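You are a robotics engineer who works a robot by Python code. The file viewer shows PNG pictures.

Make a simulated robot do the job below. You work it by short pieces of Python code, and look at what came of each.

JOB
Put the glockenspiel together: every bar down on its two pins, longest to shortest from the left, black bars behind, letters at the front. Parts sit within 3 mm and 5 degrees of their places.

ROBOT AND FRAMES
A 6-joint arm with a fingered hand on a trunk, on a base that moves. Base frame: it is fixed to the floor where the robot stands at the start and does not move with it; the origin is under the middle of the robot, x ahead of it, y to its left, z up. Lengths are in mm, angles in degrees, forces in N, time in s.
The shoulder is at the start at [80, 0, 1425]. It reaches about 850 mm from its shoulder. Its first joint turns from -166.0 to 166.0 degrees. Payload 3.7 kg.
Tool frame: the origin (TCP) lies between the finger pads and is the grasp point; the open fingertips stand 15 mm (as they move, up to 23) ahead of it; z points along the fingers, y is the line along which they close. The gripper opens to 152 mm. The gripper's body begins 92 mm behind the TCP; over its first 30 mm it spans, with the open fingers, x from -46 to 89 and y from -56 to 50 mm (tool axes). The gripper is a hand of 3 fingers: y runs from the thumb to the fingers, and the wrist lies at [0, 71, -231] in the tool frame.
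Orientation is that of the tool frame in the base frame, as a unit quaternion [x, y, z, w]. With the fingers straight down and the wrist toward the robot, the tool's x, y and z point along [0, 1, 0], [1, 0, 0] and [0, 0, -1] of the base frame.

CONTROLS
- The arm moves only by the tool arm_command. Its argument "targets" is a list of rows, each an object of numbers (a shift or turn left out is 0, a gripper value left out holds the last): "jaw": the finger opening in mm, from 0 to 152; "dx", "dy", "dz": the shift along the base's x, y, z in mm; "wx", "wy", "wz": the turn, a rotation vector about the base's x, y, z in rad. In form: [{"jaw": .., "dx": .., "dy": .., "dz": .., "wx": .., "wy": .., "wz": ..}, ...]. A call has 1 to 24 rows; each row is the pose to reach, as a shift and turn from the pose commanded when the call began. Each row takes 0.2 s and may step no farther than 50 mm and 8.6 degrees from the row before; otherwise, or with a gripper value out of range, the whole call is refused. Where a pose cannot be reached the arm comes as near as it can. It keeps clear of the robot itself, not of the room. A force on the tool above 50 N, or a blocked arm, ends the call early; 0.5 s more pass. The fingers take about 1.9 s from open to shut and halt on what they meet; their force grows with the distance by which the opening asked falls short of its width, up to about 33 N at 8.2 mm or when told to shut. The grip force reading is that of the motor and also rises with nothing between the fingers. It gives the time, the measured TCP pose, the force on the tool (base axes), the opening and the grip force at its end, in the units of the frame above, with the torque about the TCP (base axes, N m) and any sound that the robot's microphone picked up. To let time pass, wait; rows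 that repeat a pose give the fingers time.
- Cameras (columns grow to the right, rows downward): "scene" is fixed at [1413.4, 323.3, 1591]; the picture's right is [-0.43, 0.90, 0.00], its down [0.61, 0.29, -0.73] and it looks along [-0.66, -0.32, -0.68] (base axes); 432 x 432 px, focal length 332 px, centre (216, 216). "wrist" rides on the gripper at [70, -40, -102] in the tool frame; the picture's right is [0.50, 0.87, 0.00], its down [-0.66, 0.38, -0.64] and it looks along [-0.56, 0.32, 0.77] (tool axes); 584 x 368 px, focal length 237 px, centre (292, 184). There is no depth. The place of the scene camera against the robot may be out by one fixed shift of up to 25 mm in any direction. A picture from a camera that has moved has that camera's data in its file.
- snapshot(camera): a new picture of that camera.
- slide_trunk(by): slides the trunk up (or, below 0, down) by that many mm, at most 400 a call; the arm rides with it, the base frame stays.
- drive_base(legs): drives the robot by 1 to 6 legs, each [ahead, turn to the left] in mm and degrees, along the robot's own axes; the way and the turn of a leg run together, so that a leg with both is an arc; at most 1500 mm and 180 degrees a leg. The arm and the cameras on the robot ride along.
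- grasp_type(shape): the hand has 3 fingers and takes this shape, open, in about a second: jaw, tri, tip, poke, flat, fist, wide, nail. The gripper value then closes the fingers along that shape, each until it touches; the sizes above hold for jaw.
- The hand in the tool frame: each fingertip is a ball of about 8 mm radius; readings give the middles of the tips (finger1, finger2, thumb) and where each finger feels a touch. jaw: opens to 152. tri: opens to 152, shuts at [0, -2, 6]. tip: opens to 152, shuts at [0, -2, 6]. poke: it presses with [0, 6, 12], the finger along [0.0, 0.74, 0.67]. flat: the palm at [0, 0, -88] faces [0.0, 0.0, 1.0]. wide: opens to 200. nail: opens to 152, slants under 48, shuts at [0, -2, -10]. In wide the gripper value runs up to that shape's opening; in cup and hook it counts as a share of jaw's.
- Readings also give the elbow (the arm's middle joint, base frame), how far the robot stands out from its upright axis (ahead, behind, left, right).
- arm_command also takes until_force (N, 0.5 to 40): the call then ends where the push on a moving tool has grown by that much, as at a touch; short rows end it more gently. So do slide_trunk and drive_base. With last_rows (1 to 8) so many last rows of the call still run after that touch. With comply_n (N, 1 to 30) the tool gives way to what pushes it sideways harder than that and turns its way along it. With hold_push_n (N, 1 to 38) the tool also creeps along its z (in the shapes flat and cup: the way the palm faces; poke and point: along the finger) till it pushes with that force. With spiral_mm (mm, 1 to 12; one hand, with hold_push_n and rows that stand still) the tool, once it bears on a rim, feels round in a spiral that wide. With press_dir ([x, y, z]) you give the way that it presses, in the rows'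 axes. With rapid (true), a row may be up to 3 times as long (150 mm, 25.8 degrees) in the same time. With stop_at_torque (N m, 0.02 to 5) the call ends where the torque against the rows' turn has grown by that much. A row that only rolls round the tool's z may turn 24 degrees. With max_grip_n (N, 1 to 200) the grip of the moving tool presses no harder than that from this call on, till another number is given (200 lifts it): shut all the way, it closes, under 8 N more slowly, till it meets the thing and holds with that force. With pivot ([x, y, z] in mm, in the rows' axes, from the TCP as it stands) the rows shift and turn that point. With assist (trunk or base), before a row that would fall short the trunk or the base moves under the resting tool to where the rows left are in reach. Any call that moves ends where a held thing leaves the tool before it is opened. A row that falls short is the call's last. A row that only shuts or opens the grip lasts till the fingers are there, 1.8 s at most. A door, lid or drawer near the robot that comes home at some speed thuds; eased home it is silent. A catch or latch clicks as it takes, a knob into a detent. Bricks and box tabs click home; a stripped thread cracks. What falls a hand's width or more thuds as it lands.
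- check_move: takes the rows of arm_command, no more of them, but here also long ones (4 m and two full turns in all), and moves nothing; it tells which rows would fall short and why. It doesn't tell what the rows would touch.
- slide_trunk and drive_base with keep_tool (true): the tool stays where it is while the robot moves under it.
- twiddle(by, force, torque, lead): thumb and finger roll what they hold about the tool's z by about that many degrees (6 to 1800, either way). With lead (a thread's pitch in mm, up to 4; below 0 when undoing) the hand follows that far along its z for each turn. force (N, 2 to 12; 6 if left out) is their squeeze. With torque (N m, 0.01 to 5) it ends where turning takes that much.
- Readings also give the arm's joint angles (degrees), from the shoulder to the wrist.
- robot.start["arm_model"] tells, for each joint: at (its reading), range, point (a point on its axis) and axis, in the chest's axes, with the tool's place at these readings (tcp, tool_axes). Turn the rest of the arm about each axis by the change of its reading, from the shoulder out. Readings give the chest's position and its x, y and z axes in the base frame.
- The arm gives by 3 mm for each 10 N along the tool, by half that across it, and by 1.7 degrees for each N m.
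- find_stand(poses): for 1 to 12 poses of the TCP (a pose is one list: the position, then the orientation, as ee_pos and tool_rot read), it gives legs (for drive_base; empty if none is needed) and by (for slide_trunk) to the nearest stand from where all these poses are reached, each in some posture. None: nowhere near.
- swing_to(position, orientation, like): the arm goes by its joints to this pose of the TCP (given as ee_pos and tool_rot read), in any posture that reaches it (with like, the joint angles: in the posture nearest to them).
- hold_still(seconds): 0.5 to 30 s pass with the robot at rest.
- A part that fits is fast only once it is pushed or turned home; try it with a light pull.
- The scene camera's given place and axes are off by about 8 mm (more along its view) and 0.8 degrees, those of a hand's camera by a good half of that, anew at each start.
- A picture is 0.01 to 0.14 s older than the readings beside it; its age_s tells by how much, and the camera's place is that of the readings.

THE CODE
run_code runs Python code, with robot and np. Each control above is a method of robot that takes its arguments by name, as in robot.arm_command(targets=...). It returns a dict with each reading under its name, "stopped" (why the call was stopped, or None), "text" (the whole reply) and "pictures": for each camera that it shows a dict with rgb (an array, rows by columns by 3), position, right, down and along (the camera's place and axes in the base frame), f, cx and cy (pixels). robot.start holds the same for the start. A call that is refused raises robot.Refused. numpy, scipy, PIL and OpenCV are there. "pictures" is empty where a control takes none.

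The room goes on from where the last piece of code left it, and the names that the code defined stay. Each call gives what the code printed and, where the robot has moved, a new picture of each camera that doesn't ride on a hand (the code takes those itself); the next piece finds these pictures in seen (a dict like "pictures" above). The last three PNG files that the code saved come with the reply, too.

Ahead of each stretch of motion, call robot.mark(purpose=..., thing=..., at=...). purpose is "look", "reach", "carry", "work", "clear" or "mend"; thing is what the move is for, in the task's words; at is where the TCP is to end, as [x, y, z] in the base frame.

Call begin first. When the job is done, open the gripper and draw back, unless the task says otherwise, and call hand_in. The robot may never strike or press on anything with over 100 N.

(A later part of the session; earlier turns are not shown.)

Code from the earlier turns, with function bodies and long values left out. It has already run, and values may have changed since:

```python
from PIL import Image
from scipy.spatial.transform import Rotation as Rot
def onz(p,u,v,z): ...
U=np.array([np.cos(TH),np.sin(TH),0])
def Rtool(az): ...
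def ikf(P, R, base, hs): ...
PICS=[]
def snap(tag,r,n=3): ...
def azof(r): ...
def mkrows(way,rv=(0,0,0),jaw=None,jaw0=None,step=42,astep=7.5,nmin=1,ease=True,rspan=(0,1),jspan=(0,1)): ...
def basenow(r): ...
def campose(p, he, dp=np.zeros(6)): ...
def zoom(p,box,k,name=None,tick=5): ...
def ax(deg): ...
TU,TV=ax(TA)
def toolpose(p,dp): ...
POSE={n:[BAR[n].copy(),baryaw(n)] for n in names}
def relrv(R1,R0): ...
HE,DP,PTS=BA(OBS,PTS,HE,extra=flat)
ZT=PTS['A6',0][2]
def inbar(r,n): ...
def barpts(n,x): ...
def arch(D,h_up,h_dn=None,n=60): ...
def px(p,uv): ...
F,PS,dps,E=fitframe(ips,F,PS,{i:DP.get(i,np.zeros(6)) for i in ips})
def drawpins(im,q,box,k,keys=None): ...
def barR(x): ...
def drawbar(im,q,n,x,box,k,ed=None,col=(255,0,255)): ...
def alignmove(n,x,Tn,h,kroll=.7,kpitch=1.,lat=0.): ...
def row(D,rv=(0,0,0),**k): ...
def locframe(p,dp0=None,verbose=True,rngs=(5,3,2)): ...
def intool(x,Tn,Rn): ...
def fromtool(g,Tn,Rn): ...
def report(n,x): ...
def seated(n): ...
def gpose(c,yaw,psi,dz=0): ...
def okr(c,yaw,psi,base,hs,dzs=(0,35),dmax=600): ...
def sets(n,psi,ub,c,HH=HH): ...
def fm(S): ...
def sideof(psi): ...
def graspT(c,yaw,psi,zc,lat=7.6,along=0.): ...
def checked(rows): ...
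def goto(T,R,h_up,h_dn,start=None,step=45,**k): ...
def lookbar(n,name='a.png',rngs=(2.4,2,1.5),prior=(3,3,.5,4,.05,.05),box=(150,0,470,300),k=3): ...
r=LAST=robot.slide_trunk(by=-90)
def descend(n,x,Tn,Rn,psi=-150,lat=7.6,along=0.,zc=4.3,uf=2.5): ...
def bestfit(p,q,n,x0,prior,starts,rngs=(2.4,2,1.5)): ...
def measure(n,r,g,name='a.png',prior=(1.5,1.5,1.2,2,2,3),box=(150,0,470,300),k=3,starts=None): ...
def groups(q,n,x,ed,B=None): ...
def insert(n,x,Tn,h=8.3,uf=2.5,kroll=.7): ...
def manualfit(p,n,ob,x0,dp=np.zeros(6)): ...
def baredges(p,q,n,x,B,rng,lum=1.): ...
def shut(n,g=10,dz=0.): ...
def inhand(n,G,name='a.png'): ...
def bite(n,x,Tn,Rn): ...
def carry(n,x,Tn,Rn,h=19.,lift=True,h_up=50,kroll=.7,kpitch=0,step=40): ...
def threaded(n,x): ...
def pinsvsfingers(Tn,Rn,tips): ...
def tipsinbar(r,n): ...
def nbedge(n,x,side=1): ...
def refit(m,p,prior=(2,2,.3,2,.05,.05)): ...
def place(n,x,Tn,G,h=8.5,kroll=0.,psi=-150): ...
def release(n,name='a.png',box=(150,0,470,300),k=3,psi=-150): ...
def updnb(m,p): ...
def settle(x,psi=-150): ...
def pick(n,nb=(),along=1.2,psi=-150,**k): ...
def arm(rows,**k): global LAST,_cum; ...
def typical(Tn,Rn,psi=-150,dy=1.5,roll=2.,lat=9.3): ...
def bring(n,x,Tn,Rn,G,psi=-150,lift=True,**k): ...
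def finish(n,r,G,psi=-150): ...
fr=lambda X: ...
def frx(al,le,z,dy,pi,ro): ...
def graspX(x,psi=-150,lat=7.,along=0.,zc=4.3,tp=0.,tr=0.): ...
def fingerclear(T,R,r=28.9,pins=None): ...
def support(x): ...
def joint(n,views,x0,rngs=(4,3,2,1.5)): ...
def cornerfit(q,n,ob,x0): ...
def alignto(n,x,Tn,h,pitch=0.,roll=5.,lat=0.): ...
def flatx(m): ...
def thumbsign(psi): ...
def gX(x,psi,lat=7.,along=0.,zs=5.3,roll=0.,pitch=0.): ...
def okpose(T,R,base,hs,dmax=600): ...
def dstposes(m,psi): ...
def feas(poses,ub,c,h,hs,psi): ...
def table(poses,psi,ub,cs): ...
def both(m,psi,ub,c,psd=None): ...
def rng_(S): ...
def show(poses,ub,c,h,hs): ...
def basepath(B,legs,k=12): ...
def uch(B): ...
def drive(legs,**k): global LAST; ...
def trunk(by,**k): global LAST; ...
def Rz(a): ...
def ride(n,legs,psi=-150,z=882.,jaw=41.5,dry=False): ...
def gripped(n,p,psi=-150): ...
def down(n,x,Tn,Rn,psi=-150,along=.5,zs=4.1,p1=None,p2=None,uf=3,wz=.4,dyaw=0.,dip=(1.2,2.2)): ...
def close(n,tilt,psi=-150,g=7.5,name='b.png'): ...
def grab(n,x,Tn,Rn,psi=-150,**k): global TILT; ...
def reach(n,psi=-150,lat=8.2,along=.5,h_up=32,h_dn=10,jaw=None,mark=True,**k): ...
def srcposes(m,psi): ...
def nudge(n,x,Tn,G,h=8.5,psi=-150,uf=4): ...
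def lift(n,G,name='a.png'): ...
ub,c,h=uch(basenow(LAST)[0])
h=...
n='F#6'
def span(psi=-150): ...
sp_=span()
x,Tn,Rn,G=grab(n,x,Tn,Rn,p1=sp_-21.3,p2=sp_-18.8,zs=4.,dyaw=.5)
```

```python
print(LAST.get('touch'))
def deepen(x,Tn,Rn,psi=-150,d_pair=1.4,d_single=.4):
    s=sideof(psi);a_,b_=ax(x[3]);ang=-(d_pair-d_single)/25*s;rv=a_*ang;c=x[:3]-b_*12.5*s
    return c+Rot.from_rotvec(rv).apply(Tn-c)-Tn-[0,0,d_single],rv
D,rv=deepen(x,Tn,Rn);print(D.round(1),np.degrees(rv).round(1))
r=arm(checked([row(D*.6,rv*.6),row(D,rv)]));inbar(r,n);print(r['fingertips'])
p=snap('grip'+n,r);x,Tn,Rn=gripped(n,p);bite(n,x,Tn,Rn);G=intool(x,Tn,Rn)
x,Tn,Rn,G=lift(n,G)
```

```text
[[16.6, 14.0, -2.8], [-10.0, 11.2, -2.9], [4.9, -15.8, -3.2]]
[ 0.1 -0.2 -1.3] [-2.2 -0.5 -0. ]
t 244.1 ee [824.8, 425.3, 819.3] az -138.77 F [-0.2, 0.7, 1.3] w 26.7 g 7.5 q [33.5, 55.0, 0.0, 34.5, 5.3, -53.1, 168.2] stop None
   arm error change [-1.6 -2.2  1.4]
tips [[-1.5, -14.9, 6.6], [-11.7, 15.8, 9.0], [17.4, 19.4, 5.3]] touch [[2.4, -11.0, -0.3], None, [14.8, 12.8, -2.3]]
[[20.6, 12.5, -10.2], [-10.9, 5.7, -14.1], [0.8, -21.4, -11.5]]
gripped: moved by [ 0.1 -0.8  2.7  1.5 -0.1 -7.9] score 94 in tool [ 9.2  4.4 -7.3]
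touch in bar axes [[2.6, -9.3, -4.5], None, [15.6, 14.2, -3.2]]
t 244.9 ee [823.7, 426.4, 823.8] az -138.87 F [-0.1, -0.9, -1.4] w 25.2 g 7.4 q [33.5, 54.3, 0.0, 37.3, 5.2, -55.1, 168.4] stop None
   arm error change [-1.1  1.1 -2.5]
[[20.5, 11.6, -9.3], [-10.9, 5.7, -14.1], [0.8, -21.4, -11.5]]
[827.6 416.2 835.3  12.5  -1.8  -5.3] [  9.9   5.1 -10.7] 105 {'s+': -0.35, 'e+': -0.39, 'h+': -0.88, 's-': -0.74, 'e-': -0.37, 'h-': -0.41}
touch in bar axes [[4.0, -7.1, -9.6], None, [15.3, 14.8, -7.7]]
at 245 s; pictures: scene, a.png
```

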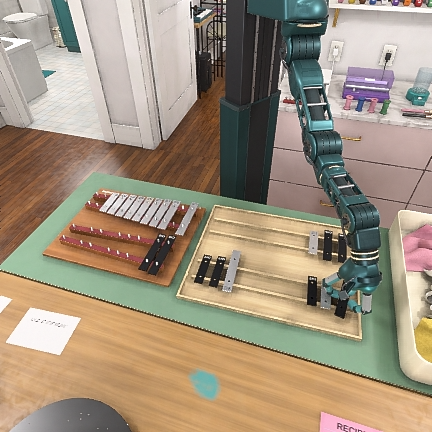

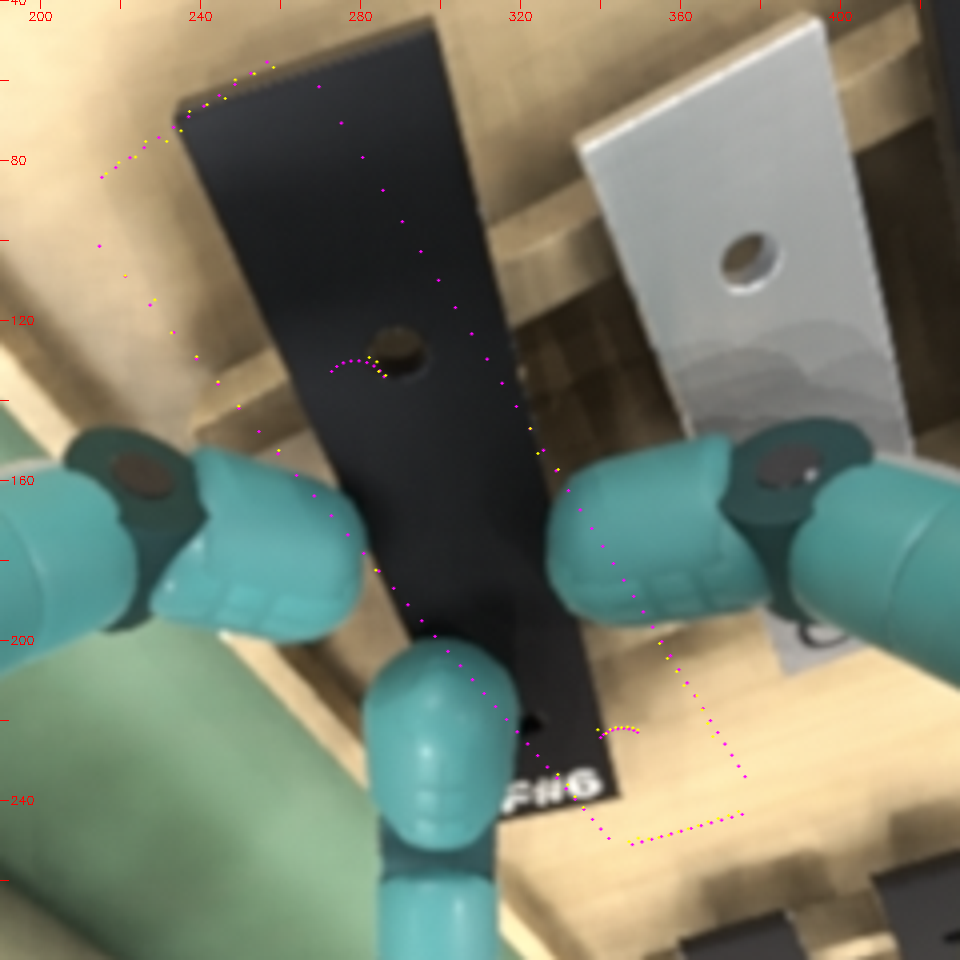

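```python
p=PICS[-1];q=campose(p,HE);Tn,Rn=toolpose(p,np.zeros(6));print(LAST['text'])
z_=zoom(p,(215,30,365,260),4,None,10);a=np.array(z_).astype(float);Image.fromarray((255*(a/255)**.55).astype(np.uint8)).save('a.png')
x0=flatx(n);x0[3]-=12
x1=cornerfit(q,n,{'fl':(233.5,71),'fr':(299.3,48),'h1':(289.5,128.5),'nr':(345.5,239),'h0':(320.5,221)},x0);print(x1.round(1),flatx(n).round(1));bite(n,x1,Tn,Rn)
for k,X in barpts(n,x1).items(): print(k,round(X@TU,1),round(X@TV,1),round(X[2],1))
for px_ in[(238,145),(244,153)]: print('strip end',(lambda X:(round(X@TU,1),round(X@TV,1)))(onz(q,*px_,820.)))
```

```text
clock: 244.9
ee_pos: [823.7, 426.4, 823.8]
tool_rot: [0.91, -0.413, 0.003, 0.032]
ft_force: [-0.1, -0.9, -1.4]
wrist_torque: [0.0, 0.0, 0.0]
gripper_width: 25.2
grip_force: 7.4
shape: nail
fingertips: [[20.5, 11.6, -9.3], [-10.9, 5.7, -14.1], [0.8, -21.4, -11.5]]
touch: [[18.7, 4.7, -1.6], -, [4.8, -15.7, -3.5]]
joint angles: [33.5, 54.3, 0.0, 37.3, 5.2, -55.1, 168.4]
elbow: [552.2, 258.3, 1085.5]
joints allow a turn about the tool's z of: [0.0, -20.0]
trunk travel left (down, up): [-617.0, 223.0]
robot x, y, heading: [267.7, 24.6, 65.4]
stands out: [674.0, 268.0, 304.0, 448.0]
chest position: [266.3, 25.2, 1257.3]
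chest axes: [[0.4172, 0.9088, 0.0], [-0.9088, 0.4172, 0.0], [0.0, 0.0, 1.0]]
stops so far: 1
corner fit [-1.9  3.8  3.  -0.7 -5.   1.1] 0.5
[826.1 421.  827.3  -2.3  -5.    1.1] [828.  417.2 824.3  10.4   0.    0. ]
touch in bar axes [[7.7, -11.4, -1.3], None, [13.0, 12.8, -1.9]]
h0 848.9 284.9 824.1
h1 920.6 269.8 830.5
fl 952.2 275.7 833.4
fr 947.2 251.6 832.9
nl 822.4 303.0 821.7
nr 817.3 278.9 821.3
strip end (np.float64(920.6), np.float64(299.2))
strip end (np.float64(915.2), np.float64(299.4))
at 245 s; pictures: a.png
```

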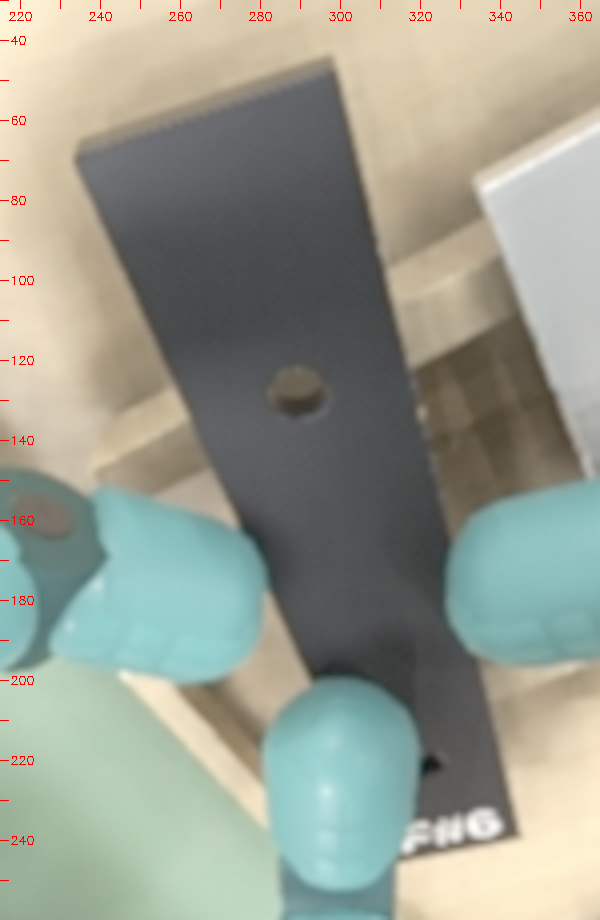

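```python
robot.mark(purpose='mend',thing='bar F#6',at=[826,426,820])
Rt=Rtool(azof(LAST)+14.5);rv=relrv(Rt,Rn);cg=x1[:3]+barR(x1)@[10,0,-2]   # pinch point
ct=np.r_[(TU*885.4+TV*277.)[:2],ZT]+np.r_[ax(11.5)[0][:2]*10,-2]
D=ct+Rot.from_rotvec(rv).apply(Tn-cg)-Tn;print(D.round(1),np.degrees(rv).round(1))
r=arm(checked([row(D*[f_,f_,g_],rv*f_) for f_,g_ in((.25,.1),(.55,.3),(.85,.6),(1,.85),(1,1))]),until_force=3.5);print(r['fingertips'],r.get('touch'))
p=snap('backF#6',r);q=campose(p,HE);Tn,Rn=toolpose(p,np.zeros(6));box=(190,20,410,280)
z_=drawbar(zoom(p,box,4,None,10),q,n,np.r_[(TU*885.4+TV*277.)[:2],ZT,11.5,0,0],box,4);a=np.array(z_).astype(float);Image.fromarray((255*(a/255)**.65).astype(np.uint8)).save('a.png')
```

```text
[-0.7 -0.8 -3.8] [ 3.6 -0.8 14.4]
t 246.4 ee [824.5, 425.3, 821.6] az -124.44 F [0.6, 0.1, -0.5] w 24.8 g 7.2 q [36.2, 51.8, 0.0, 41.1, 19.8, -57.7, 148.2] stop None
   arm error change [ 1.5 -0.3  1.6]
[[20.5, 11.6, -9.3], [-10.9, 5.7, -14.1], [0.8, -21.4, -11.5]] [[19.3, 5.8, -1.0], None, [5.4, -15.4, -3.2]]
at 246 s; pictures: scene, a.png
```

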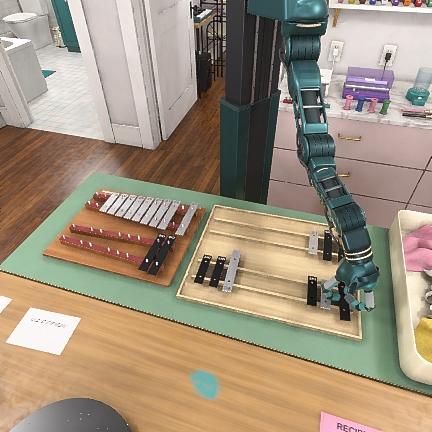

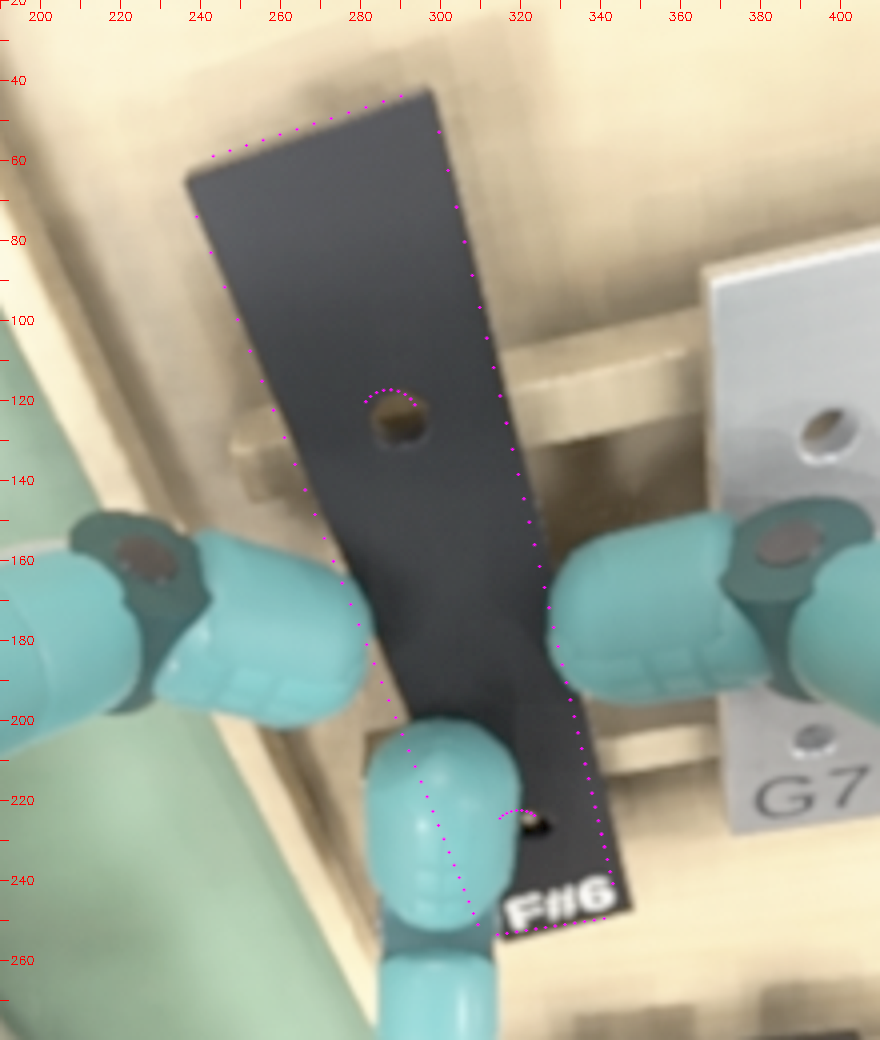

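```python
x1=cornerfit(q,n,{'fl':(236.2,65),'fr':(298.5,43.5),'h1':(290,124.5),'nr':(348.5,247.5),'h0':(323,226),'nl':(314.5,256)},np.r_[(TU*885.4+TV*277.)[:2],ZT,11.5,0,0]);print(x1.round(1))
POSE[n]=[np.r_[x1[:2],ZT],x1[3]]
T,R=gX(flatx(n),-150,9.,.5,zs=16);D=T-Tn;rv=relrv(R,Rn);print(D.round(1),np.degrees(rv).round(1))
r=arm(checked([row([0,0,1.],jaw=41.5),row([0,0,6.],jaw=41.5),row(D*[.5,.5,1],rv*.45),row(D,rv*.9),row(D,rv)]),max_grip_n=200);JAWNOW=41.5;print(r['fingertips'],r.get('touch'))
r=trunk(-32,keep_tool=True)
x,Tn,Rn=lookbar(n);updnb('G7',PICS[-1]);print(nbedge(n,x,-1),x@np.r_[TV,0,0,0])
```

```text
corner fit [ 0.1 -1.6  0.3  0.9  0.   5.2] 0.4
[826.9 419.1 824.7  12.4   0.    5.2]
[1.5 2.9 9. ] [  0.    0.  -13.2]
t 247.8 ee [826.5, 427.7, 829.5] az -137.54 F [0.4, -1.0, -0.2] w 40.4 g 0.2 q [34.6, 51.0, 0.0, 44.8, 9.2, -56.7, 166.0] stop None
   arm error change [ 0.5 -0.5 -1.1]
[[26.0, 15.1, -9.2], [-25.0, 13.7, -9.8], [-0.8, -28.3, -11.1]] None
t 248.9 ee [827.2, 429.0, 829.0] az -137.39 F [0.3, -0.8, 0.0] w 40.6 g 0.1 q [34.5, 51.3, 0.0, 50.7, 8.6, -62.9, 167.1] stop None
   hs 1227.8 None
F#6 seen minus map [ 1.66  0.54  0.02 -0.82  0.   -0.  ] edges 106 score 267 med 0.28
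 neighbour G7 [-0.   0.9 -1.1  0.  -0.  -0. ] score 215 sd [0.18 0.1  0.33 0.1 ]
(array([31.93582906, 32.84879844, 33.76176782]), 'G7') 275.6404752748881
at 249 s; pictures: scene, a.png
```

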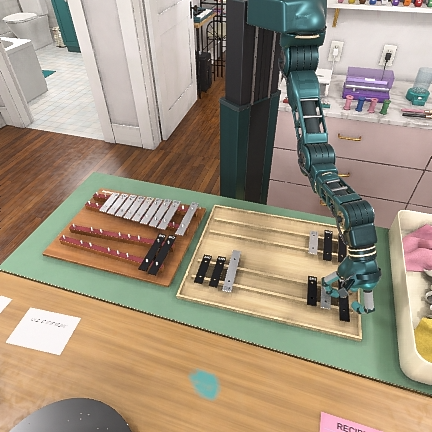

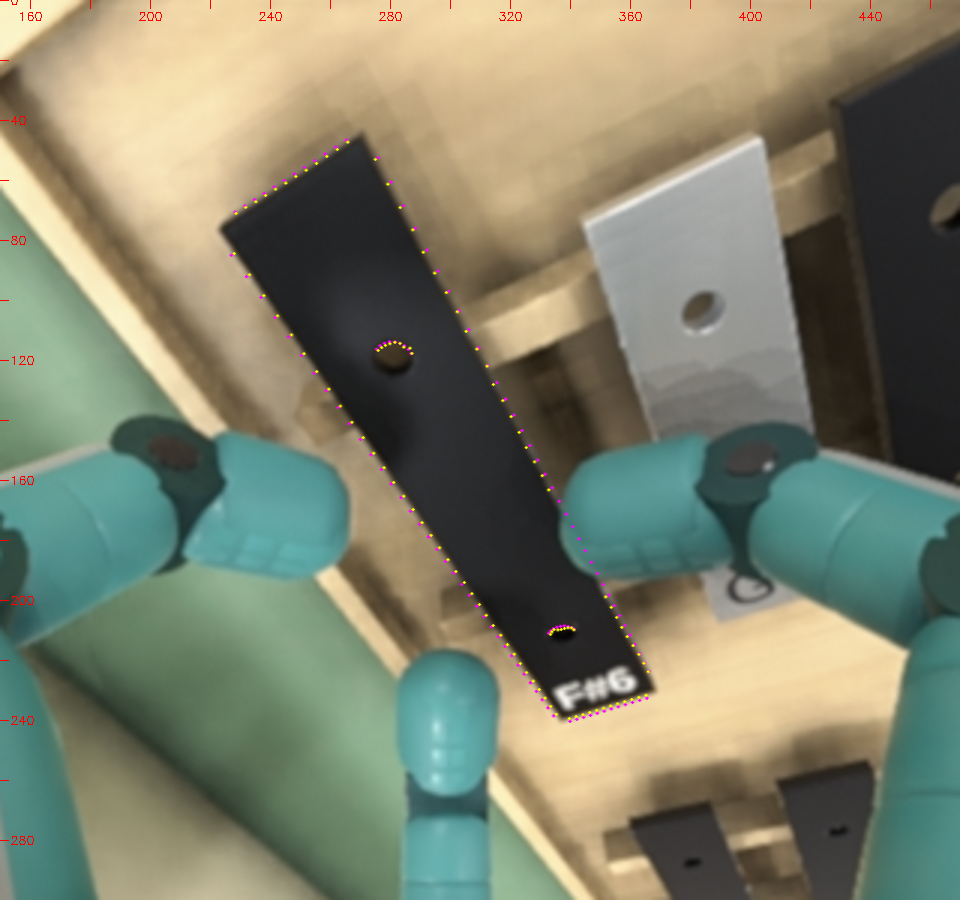

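```python
def depth(n,nb=(),psi=-150,name='b.png'):
    p=snap('down'+n,LAST,4);q=campose(p,HE);Tn,Rn=toolpose(p,np.zeros(6));out={}
    for m in (n,)+tuple(nb):
        sc,x,ed,sd=bestfit(p,q,m,flatx(m),(3,3,2,3,.05,.05),[(0,db,dz,0) for db in(0,-2,2,-4,4) for dz in(0,-1)] if m==n else [(0,0,0,0),(0,0,-1,0)],(2,1.6,1.3))
        print(' ',m,'moved',(x-flatx(m)).round(1),'score',round(sc),'z sd',sd[2].round(2),'bias',sd[6].round(2),'ball heights',[round((Tn+Rn@t-x[:3])[2],1) for t in LAST['fingertips']]);out[m]=x
    box=(190,20,410,280)
    if name: Image.fromarray(drawbar(zoom(p,box,4,None,20),q,n,out[n],box,4)).save(name)
    return out[n],Tn,Rn
robot.mark(purpose='mend',thing='bar F#6',at=[826,428,817])
sp_=span();r,x,TILT=down(n,x,Tn,Rn,p1=sp_-21.3,p2=sp_-19.2,zs=2.7,dyaw=.5)
x,Tn,Rn=depth(n,['G7'])
```

```text
edge 60.0 pair 23.0 25.1 single -21.3 -19.2 other edge 32.9
t 250.0 ee [826.7, 429.0, 817.6] az -138.01 F [0.1, -0.3, 0.1] w 40.6 g 0.0 q [34.1, 51.3, 0.0, 48.1, 7.7, -60.2, 167.5] stop None
   arm error change [-0.6 -1.6  0.9]
descend [  0.1   1.6 -12.3] [-0.1 -0.2 -0.5]
tips [[0.2, -20.5, 2.7], [-24.4, 24.2, 3.0], [24.1, 24.6, 4.3]] touch []
  F#6 moved [ 0.4 -0.3  0.3  0.   0.  -0. ] score 265 z sd 0.2 bias -0.94 ball heights [np.float64(2.6), np.float64(2.9), np.float64(4.2)]
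  G7 moved [ 0.3 -0.4 -0.9 -0.1 -0.  -0. ] score 222 z sd 0.21 bias 0.43 ball heights [np.float64(3.8), np.float64(4.1), np.float64(5.3)]
at 250 s; pictures: scene, b.png
```

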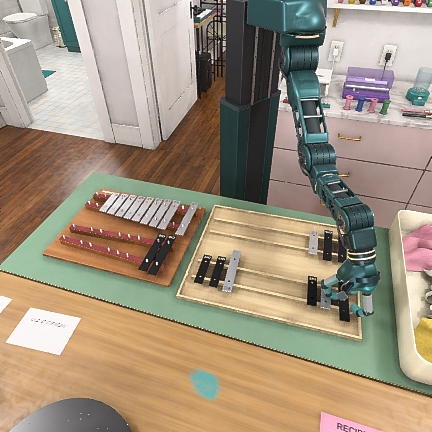

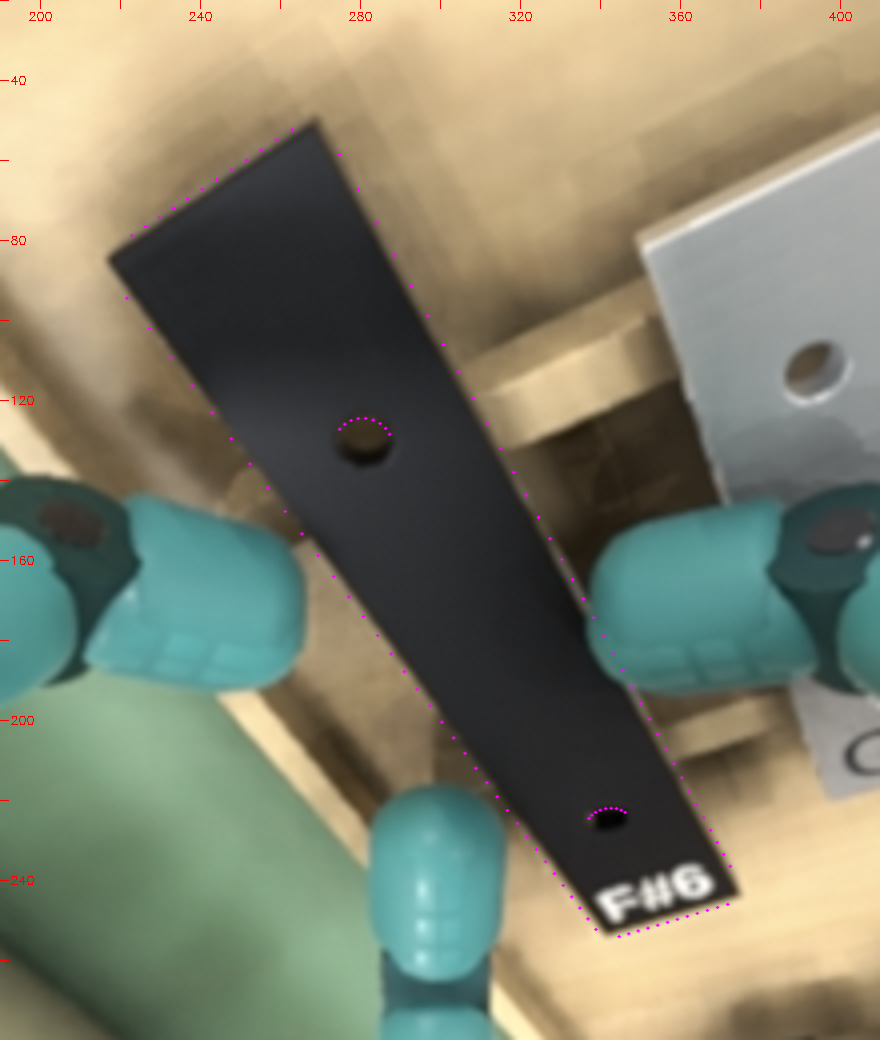

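```python
def tiltof(n,psi=-150,dip=(2.2,1.2),dz=0.):
    x=flatx(n);T2,R=gX(x,psi,9,0,4);T3,R3=gX(x,psi,9,0,4-dz,*dip);return T3-T2,relrv(R3,R)
x,Tn,Rn,G=close(n,tiltof(n,dz=.3));print(LAST.get('touch'))
```

```text
t 251.2 ee [826.6, 429.0, 817.1] az -137.83 F [-0.3, -0.1, 1.4] w 30.4 g 7.6 q [33.5, 53.7, 0.0, 43.3, 5.9, -59.7, 168.0] stop None
   arm error change [0.  0.4 0.8]
tips [[1.0, -16.3, 4.0], [-16.9, 20.0, 2.8], [19.9, 21.5, 3.4]] touch [[-2.3, -12.1, -2.9], [-14.2, 12.1, -5.2], [17.2, 13.5, -5.2]]
[[23.0, 12.7, -10.1], [-17.4, 9.6, -10.1], [0.1, -22.8, -11.5]]
gripped: moved by [-0.5  0.7 -0.   3.6  0.4  0.1] score 259 in tool [ 7.9  5.3 -6.6]
touch in bar axes [[-2.6, -12.3, -2.7], [-12.9, 12.7, -5.2], [18.5, 12.1, -5.0]]
[[17.6, 13.1, -3.3], [-9.4, 10.9, -1.8], [5.4, -16.8, -2.5]]
at 251 s; pictures: scene, b.png
```

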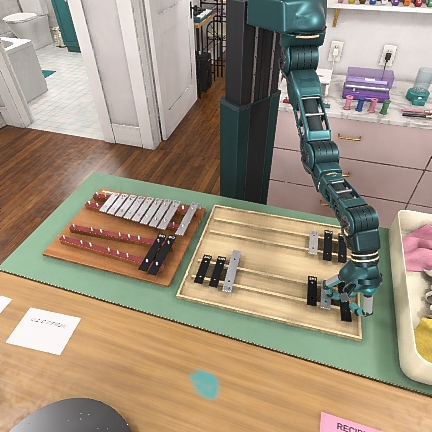

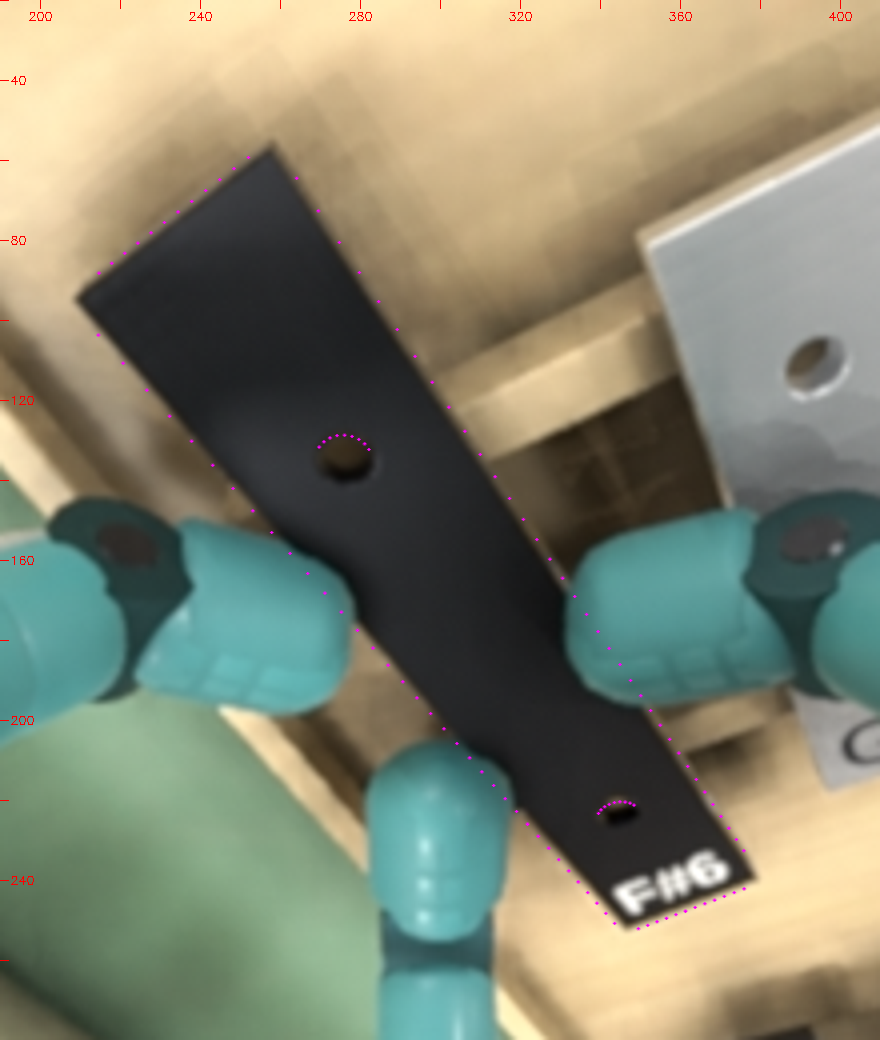

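```python
x,Tn,Rn,G=lift(n,G);print(LAST.get('touch'))
```

```text
t 251.9 ee [826.0, 429.0, 822.8] az -137.83 F [0.4, 0.0, -1.2] w 29.1 g 7.4 q [33.6, 53.6, 0.0, 44.7, 5.9, -61.0, 168.0] stop None
   arm error change [-0.6  0.  -1.3]
[[24.6, 14.3, -9.0], [-16.4, 8.8, -10.9], [0.1, -20.1, -12.1]]
[828.3 417.9 829.4  13.8   2.9   3.8] [ 9.6  5.5 -6.3] 284 {'s+': -0.69, 'e+': -0.56, 'h+': -0.1, 's-': -0.69, 'e-': -0.63, 'h-': -0.63}
touch in bar axes [[-4.2, -12.5, -3.3], [-11.9, 12.9, -5.2], [15.3, 13.1, -3.5]]
[[18.1, 15.0, -1.8], [-7.9, 9.7, -2.9], [5.0, -14.3, -3.9]]
at 252 s; pictures: scene, a.png
```

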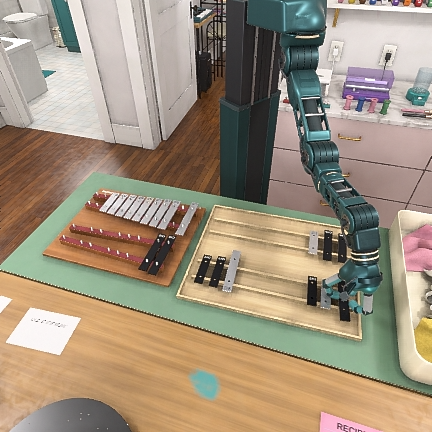

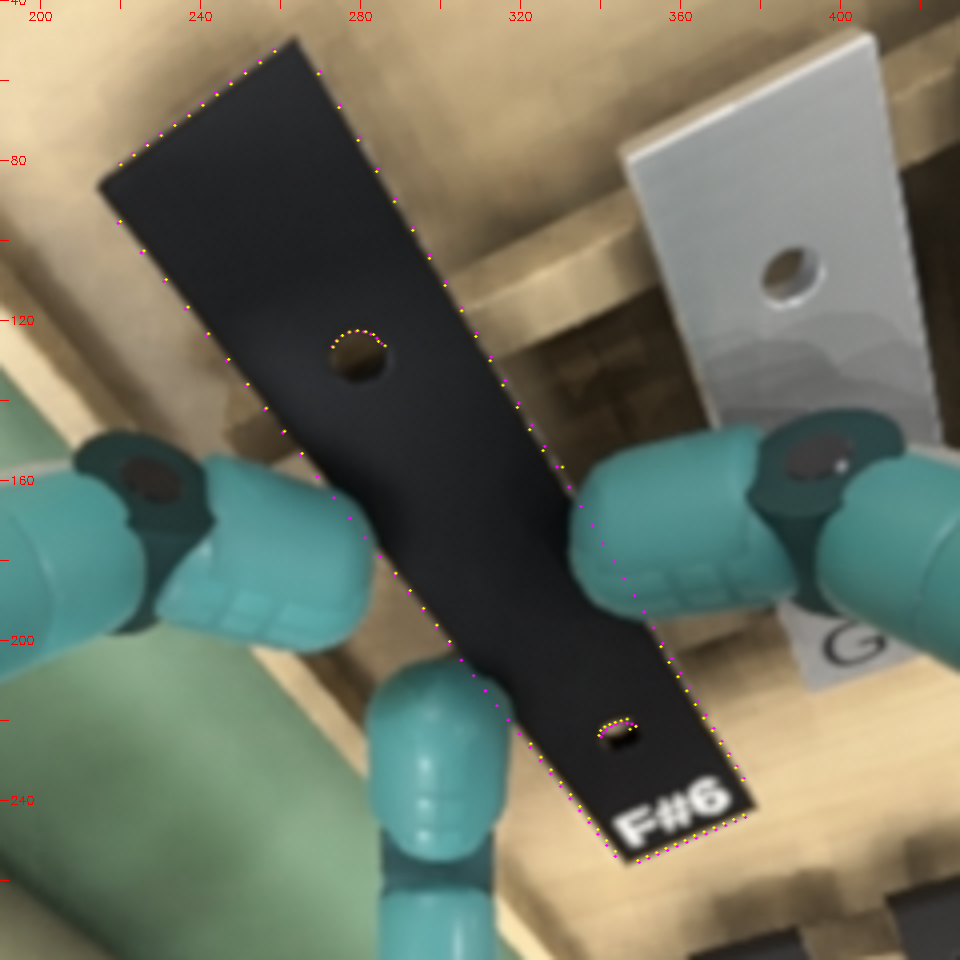

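```python
def midway(n,x,Tn,Rn,u,v,legs,ztop=846.,dry=False,step=34):
    xd=np.r_[(TU*u+TV*v)[:2],ztop,F[2],x[4]*.5,x[5]];Rd=barR(xd)@barR(x).T;T=xd[:3]+Rd@(Tn-x[:3]);R=Rd@Rn
    B,hs=basenow(LAST);path=[B]+basepath(B,legs,6)
    res=[ikf(T,R,b,hs) for b in path];print('d',[round(o[1]) for o in res],'q5',[round(o[0][5]) for o in res],'q6',[round(o[0][6]) for o in res],'elbow',[(round(o[2]@U),round(o[2][2])) for o in res[::3]])
    print('stands',[uch(b).tolist() for b in path[::3]])
    assert all(okpose(T,R,b,hs) is not None for b in path)
    rows=checked(mkrows(arch(T-Tn,max(T[2]-Tn[2],0)+6,0),Rot.from_matrix(Rd).as_rotvec(),step=step,rspan=(.15,.85)))
    if dry: return
    r=arm(rows);print(r['fingertips'],r.get('touch'));return r
legs=[[0,-60.5]]
r=midway(n,x,Tn,Rn,880,80,legs)
if not r['stopped']: x,Tn,Rn,G=inhand(n,G)
```

```text
d [529, 519, 511, 505, 502, 502, 504] q5 [-78, -79, -80, -81, -81, -81, -80] q6 [156, 158, 159, 161, 162, 164, 165] elbow [(564, 995), (572, 977), (576, 976)]
stands [[268.1, -17.2, 56.3], [268.1, -17.2, 26.1], [268.1, -17.2, -4.2]]
t 254.0 ee [854.6, 237.1, 840.3] az -143.92 F [-1.2, -0.3, 0.4] w 29.1 g 7.4 q [53.1, 41.7, 0.0, 72.7, 13.5, -77.7, 156.9] stop None
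   arm error change [1.4 0.1 0.9]
[[24.6, 14.3, -9.0], [-16.4, 8.8, -10.9], [0.1, -20.1, -12.1]] [[18.0, 14.8, -2.7], [-8.1, 10.1, -3.6], [5.3, -13.9, -4.2]]
[856.  226.4 847.    7.8   2.    4.2] [ 9.7  5.3 -6.1] 319 {'s+': -0.54, 'e+': -0.33, 'h+': -0.06, 's-': -0.56, 'e-': -0.48, 'h-': -0.49}
touch in bar axes [[-4.3, -12.1, -2.2], [-12.5, 13.0, -4.5], [14.9, 12.7, -2.9]]
at 254 s; pictures: scene, a.png
```

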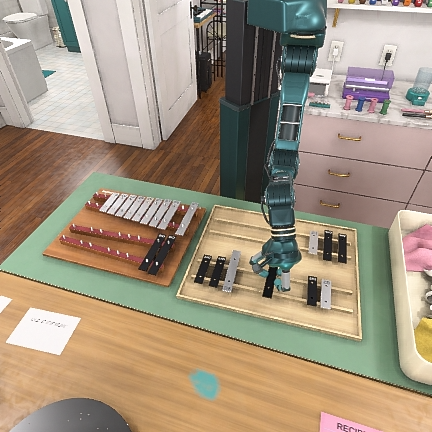

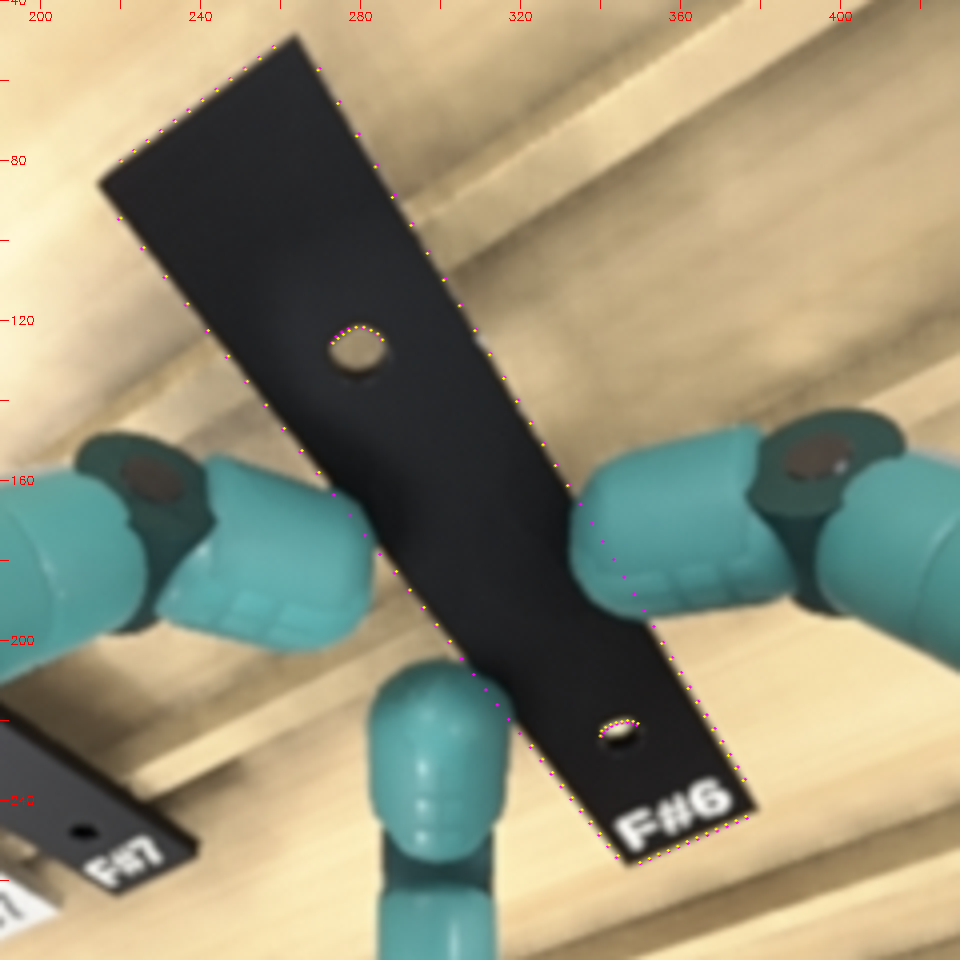

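```python
r=drive(legs,keep_tool=True);print(r['fingertips'])
x,Tn,Rn,G=inhand(n,G)
ub,c,h=uch(basenow(LAST)[0]);print(show(dstposes(n,-150),ub,c,h,basenow(LAST)[1]))
```

```text
t 263.1 ee [853.7, 237.1, 839.8] az -143.92 F [0.0, 0.7, -0.1] w 29.1 g 7.2 q [-16.2, 37.1, 0.0, 81.9, 8.0, -80.5, 165.6] stop None
   stand [267.9 -17.   -4.1] hs 1227.9 [[16.9, 14.9, -1.4], [-8.5, 10.3, -3.8], [4.4, -13.9, -3.4]]
[[24.6, 14.3, -9.0], [-16.4, 8.8, -10.9], [0.1, -20.1, -12.1]]
[854.8 226.7 846.1   8.    2.5   5. ] [10.2  5.4 -6.3] 315 {'s+': -0.62, 'e+': -0.46, 'h+': 0.02, 's-': -0.64, 'e-': -0.58, 'h-': -0.54}
touch in bar axes [[-5.1, -10.9, -3.8], [-13.0, 13.7, -4.9], [14.4, 13.8, -4.0]]
d594 q5 -79 q6 115.1 elb(603,1082) | d586 q5 -85 q6 118.9 elb(603,1084)
at 263 s; pictures: scene, a.png
```

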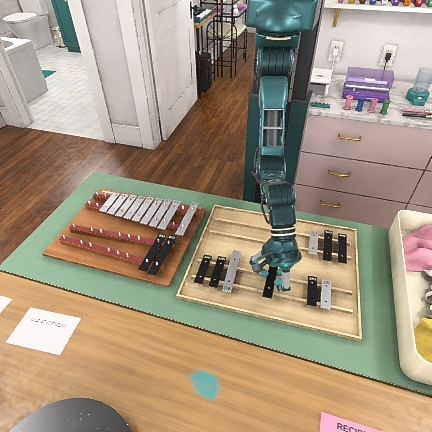

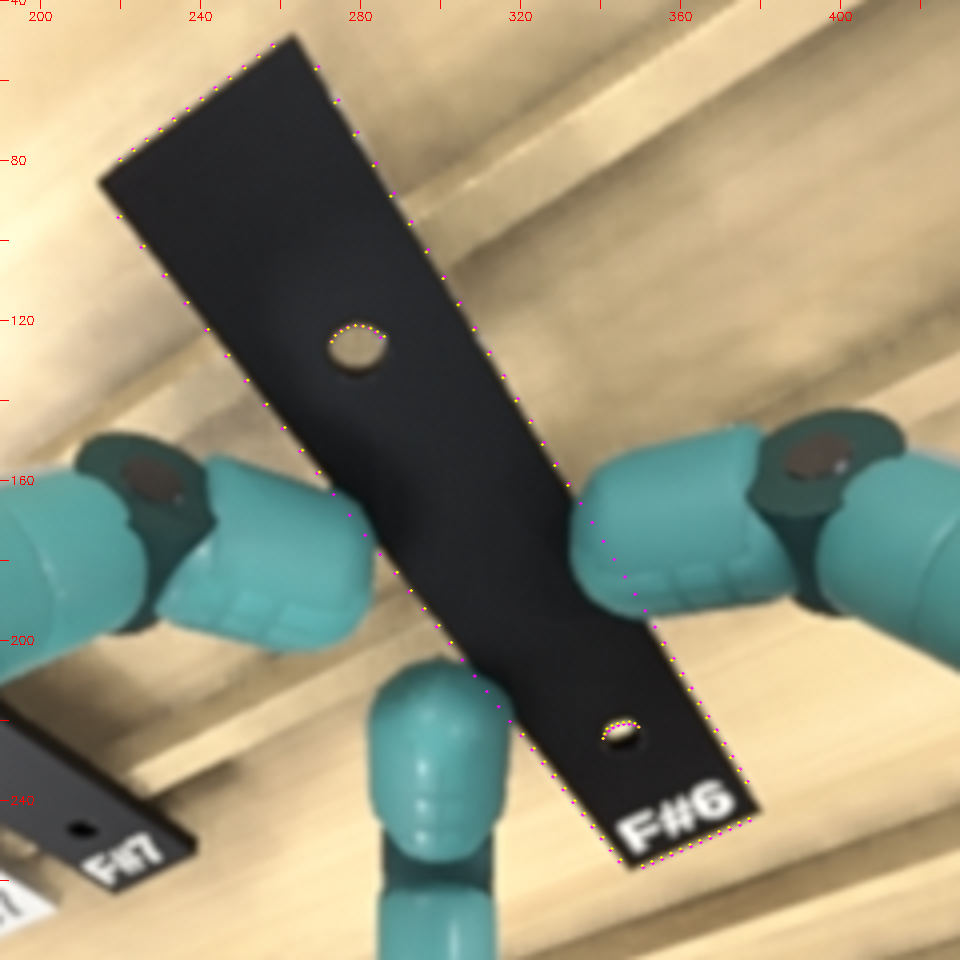

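```python
def measureB(n,r,G,name='a.png',box=(190,20,410,280)):
    "black bars: shiny sides upset the edge fit, so keep the in-hand pose and only compare"
    p=snap('m'+n,r,4);dp=locframe(p);q=campose(p,HE,dp);Tn,Rn=toolpose(p,dp);x=fromtool(G,Tn,Rn);p['dp']=dp;report(n,x)
    sc,x2,ed,sd=bestfit(p,q,n,x,(1.5,1.5,1.2,2,2,3),[(0,0,0,0),(0,0,-1.5,0)],(3,2.2,1.5));print('  edge fit shift',(x2-x).round(1),'score',round(sc),'bias',sd[6].round(2),end=' ');report(n,x2)
    im=drawpins(drawbar(zoom(p,box,4,None,20),q,n,x,box,4),q,box,4);a=np.array(im).astype(float);Image.fromarray((255*(a/255)**.7).astype(np.uint8)).save(name)
    return x,Tn,Rn,x2
r=carry(n,x,Tn,Rn,kroll=0,kpitch=1,lift=False,step=34,h_up=30)
x,Tn,Rn,x2=measureB(n,r,G)
```

```text
t 266.6 ee [917.5, -173.1, 855.9] az -143.6 F [0.0, -0.3, -1.4] w 29.0 g 7.0 q [30.5, 52.8, 0.0, 52.7, 34.6, -81.9, 119.3] stop None
   arm error change [0.3 1.  0.5]
[[24.6, 14.3, -9.0], [-15.1, 9.3, -11.2], [0.1, -20.1, -12.1]] [[16.9, 16.0, -2.3], [-7.6, 9.3, -4.1], [4.2, -13.6, -4.6]]
pins 4 2 dp [-0.55 -0.14  0.48] [-0.01  0.01 -0.05] med 0.14
yaw err 0.28 pitch -0.2 roll 4.8 | pin minus hole (along,left,height): [[-0.53, -0.18, 20.8], [-0.53, -0.53, 21.0]]
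  edge fit shift [ 0.3  0.4 -0.2  0.1  0.7  2.5] score 225 bias -0.54 yaw err 0.37 pitch 0.5 roll 7.4 | pin minus hole (along,left,height): [[-0.85, -0.63, 21.1], [-0.84, -1.1, 20.4]]
at 267 s; pictures: scene, a.png
```

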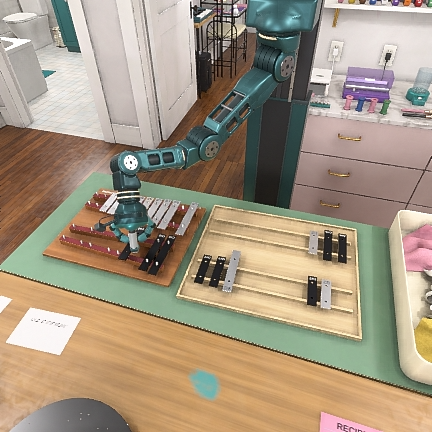

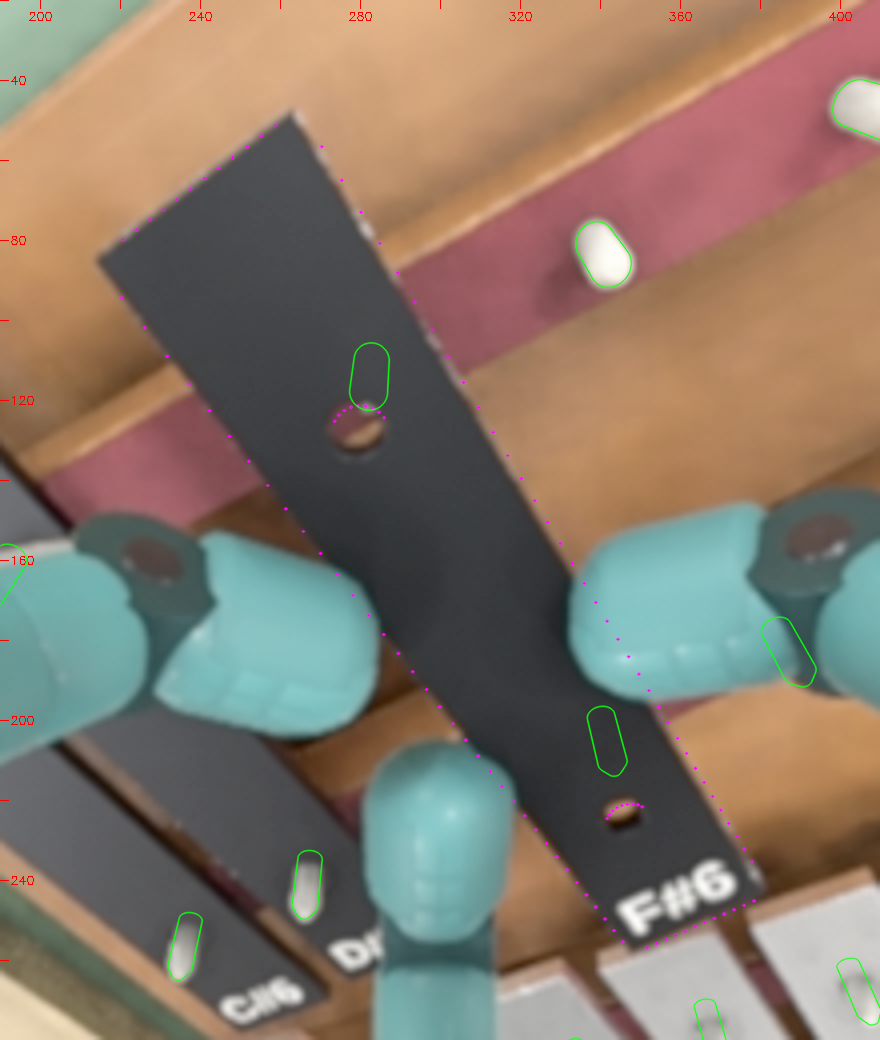

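```python
def unbias(x,Tn,Rn,dz=.6):
    cam=Tn+Rn@[70,-40,-102.];d=x[:3]-cam;y=x.copy();y[:3]+=d/-d[2]*dz;return y
x=unbias((x+x2)/2,Tn,Rn);x[5]=5.;G=intool(x,Tn,Rn)
r=insert(n,x,Tn,h=8.,uf=3.2,kroll=0.)
x,Tn,Rn,x2=measureB(n,r,G);print(threaded(n,x))
```

```text
insert [ -0.2  -0.6 -12.2] [ 0.  -0.2 -0.3]
t 267.9 ee [917.3, -174.9, 843.8] az -144.12 F [-0.8, -0.8, -0.1] w 29.0 g 7.7 q [30.5, 52.2, 0.0, 51.1, 34.6, -79.9, 118.4] stop None
   arm error change [-0.  -1.2  0.1]
[[16.8, 16.4, -2.1], [-7.9, 10.1, -4.0], [4.1, -14.0, -3.6]]
pins 6 2 dp [-0.07  0.42  0.11] [ 0.03 -0.03  0.01] med 0.17
yaw err -0.13 pitch 0.2 roll 5.2 | pin minus hole (along,left,height): [[0.22, -0.45, 7.6], [0.22, -0.29, 7.4]]
  edge fit shift [ 0.5  0.1  0.3  0.1  0.4 -4.3] score 211 bias -0.48 yaw err -0.07 pitch 0.6 roll 0.9 | pin minus hole (along,left,height): [[-0.31, -0.16, 8.2], [-0.31, -0.08, 7.4]]
True
at 268 s; pictures: scene, a.png
```

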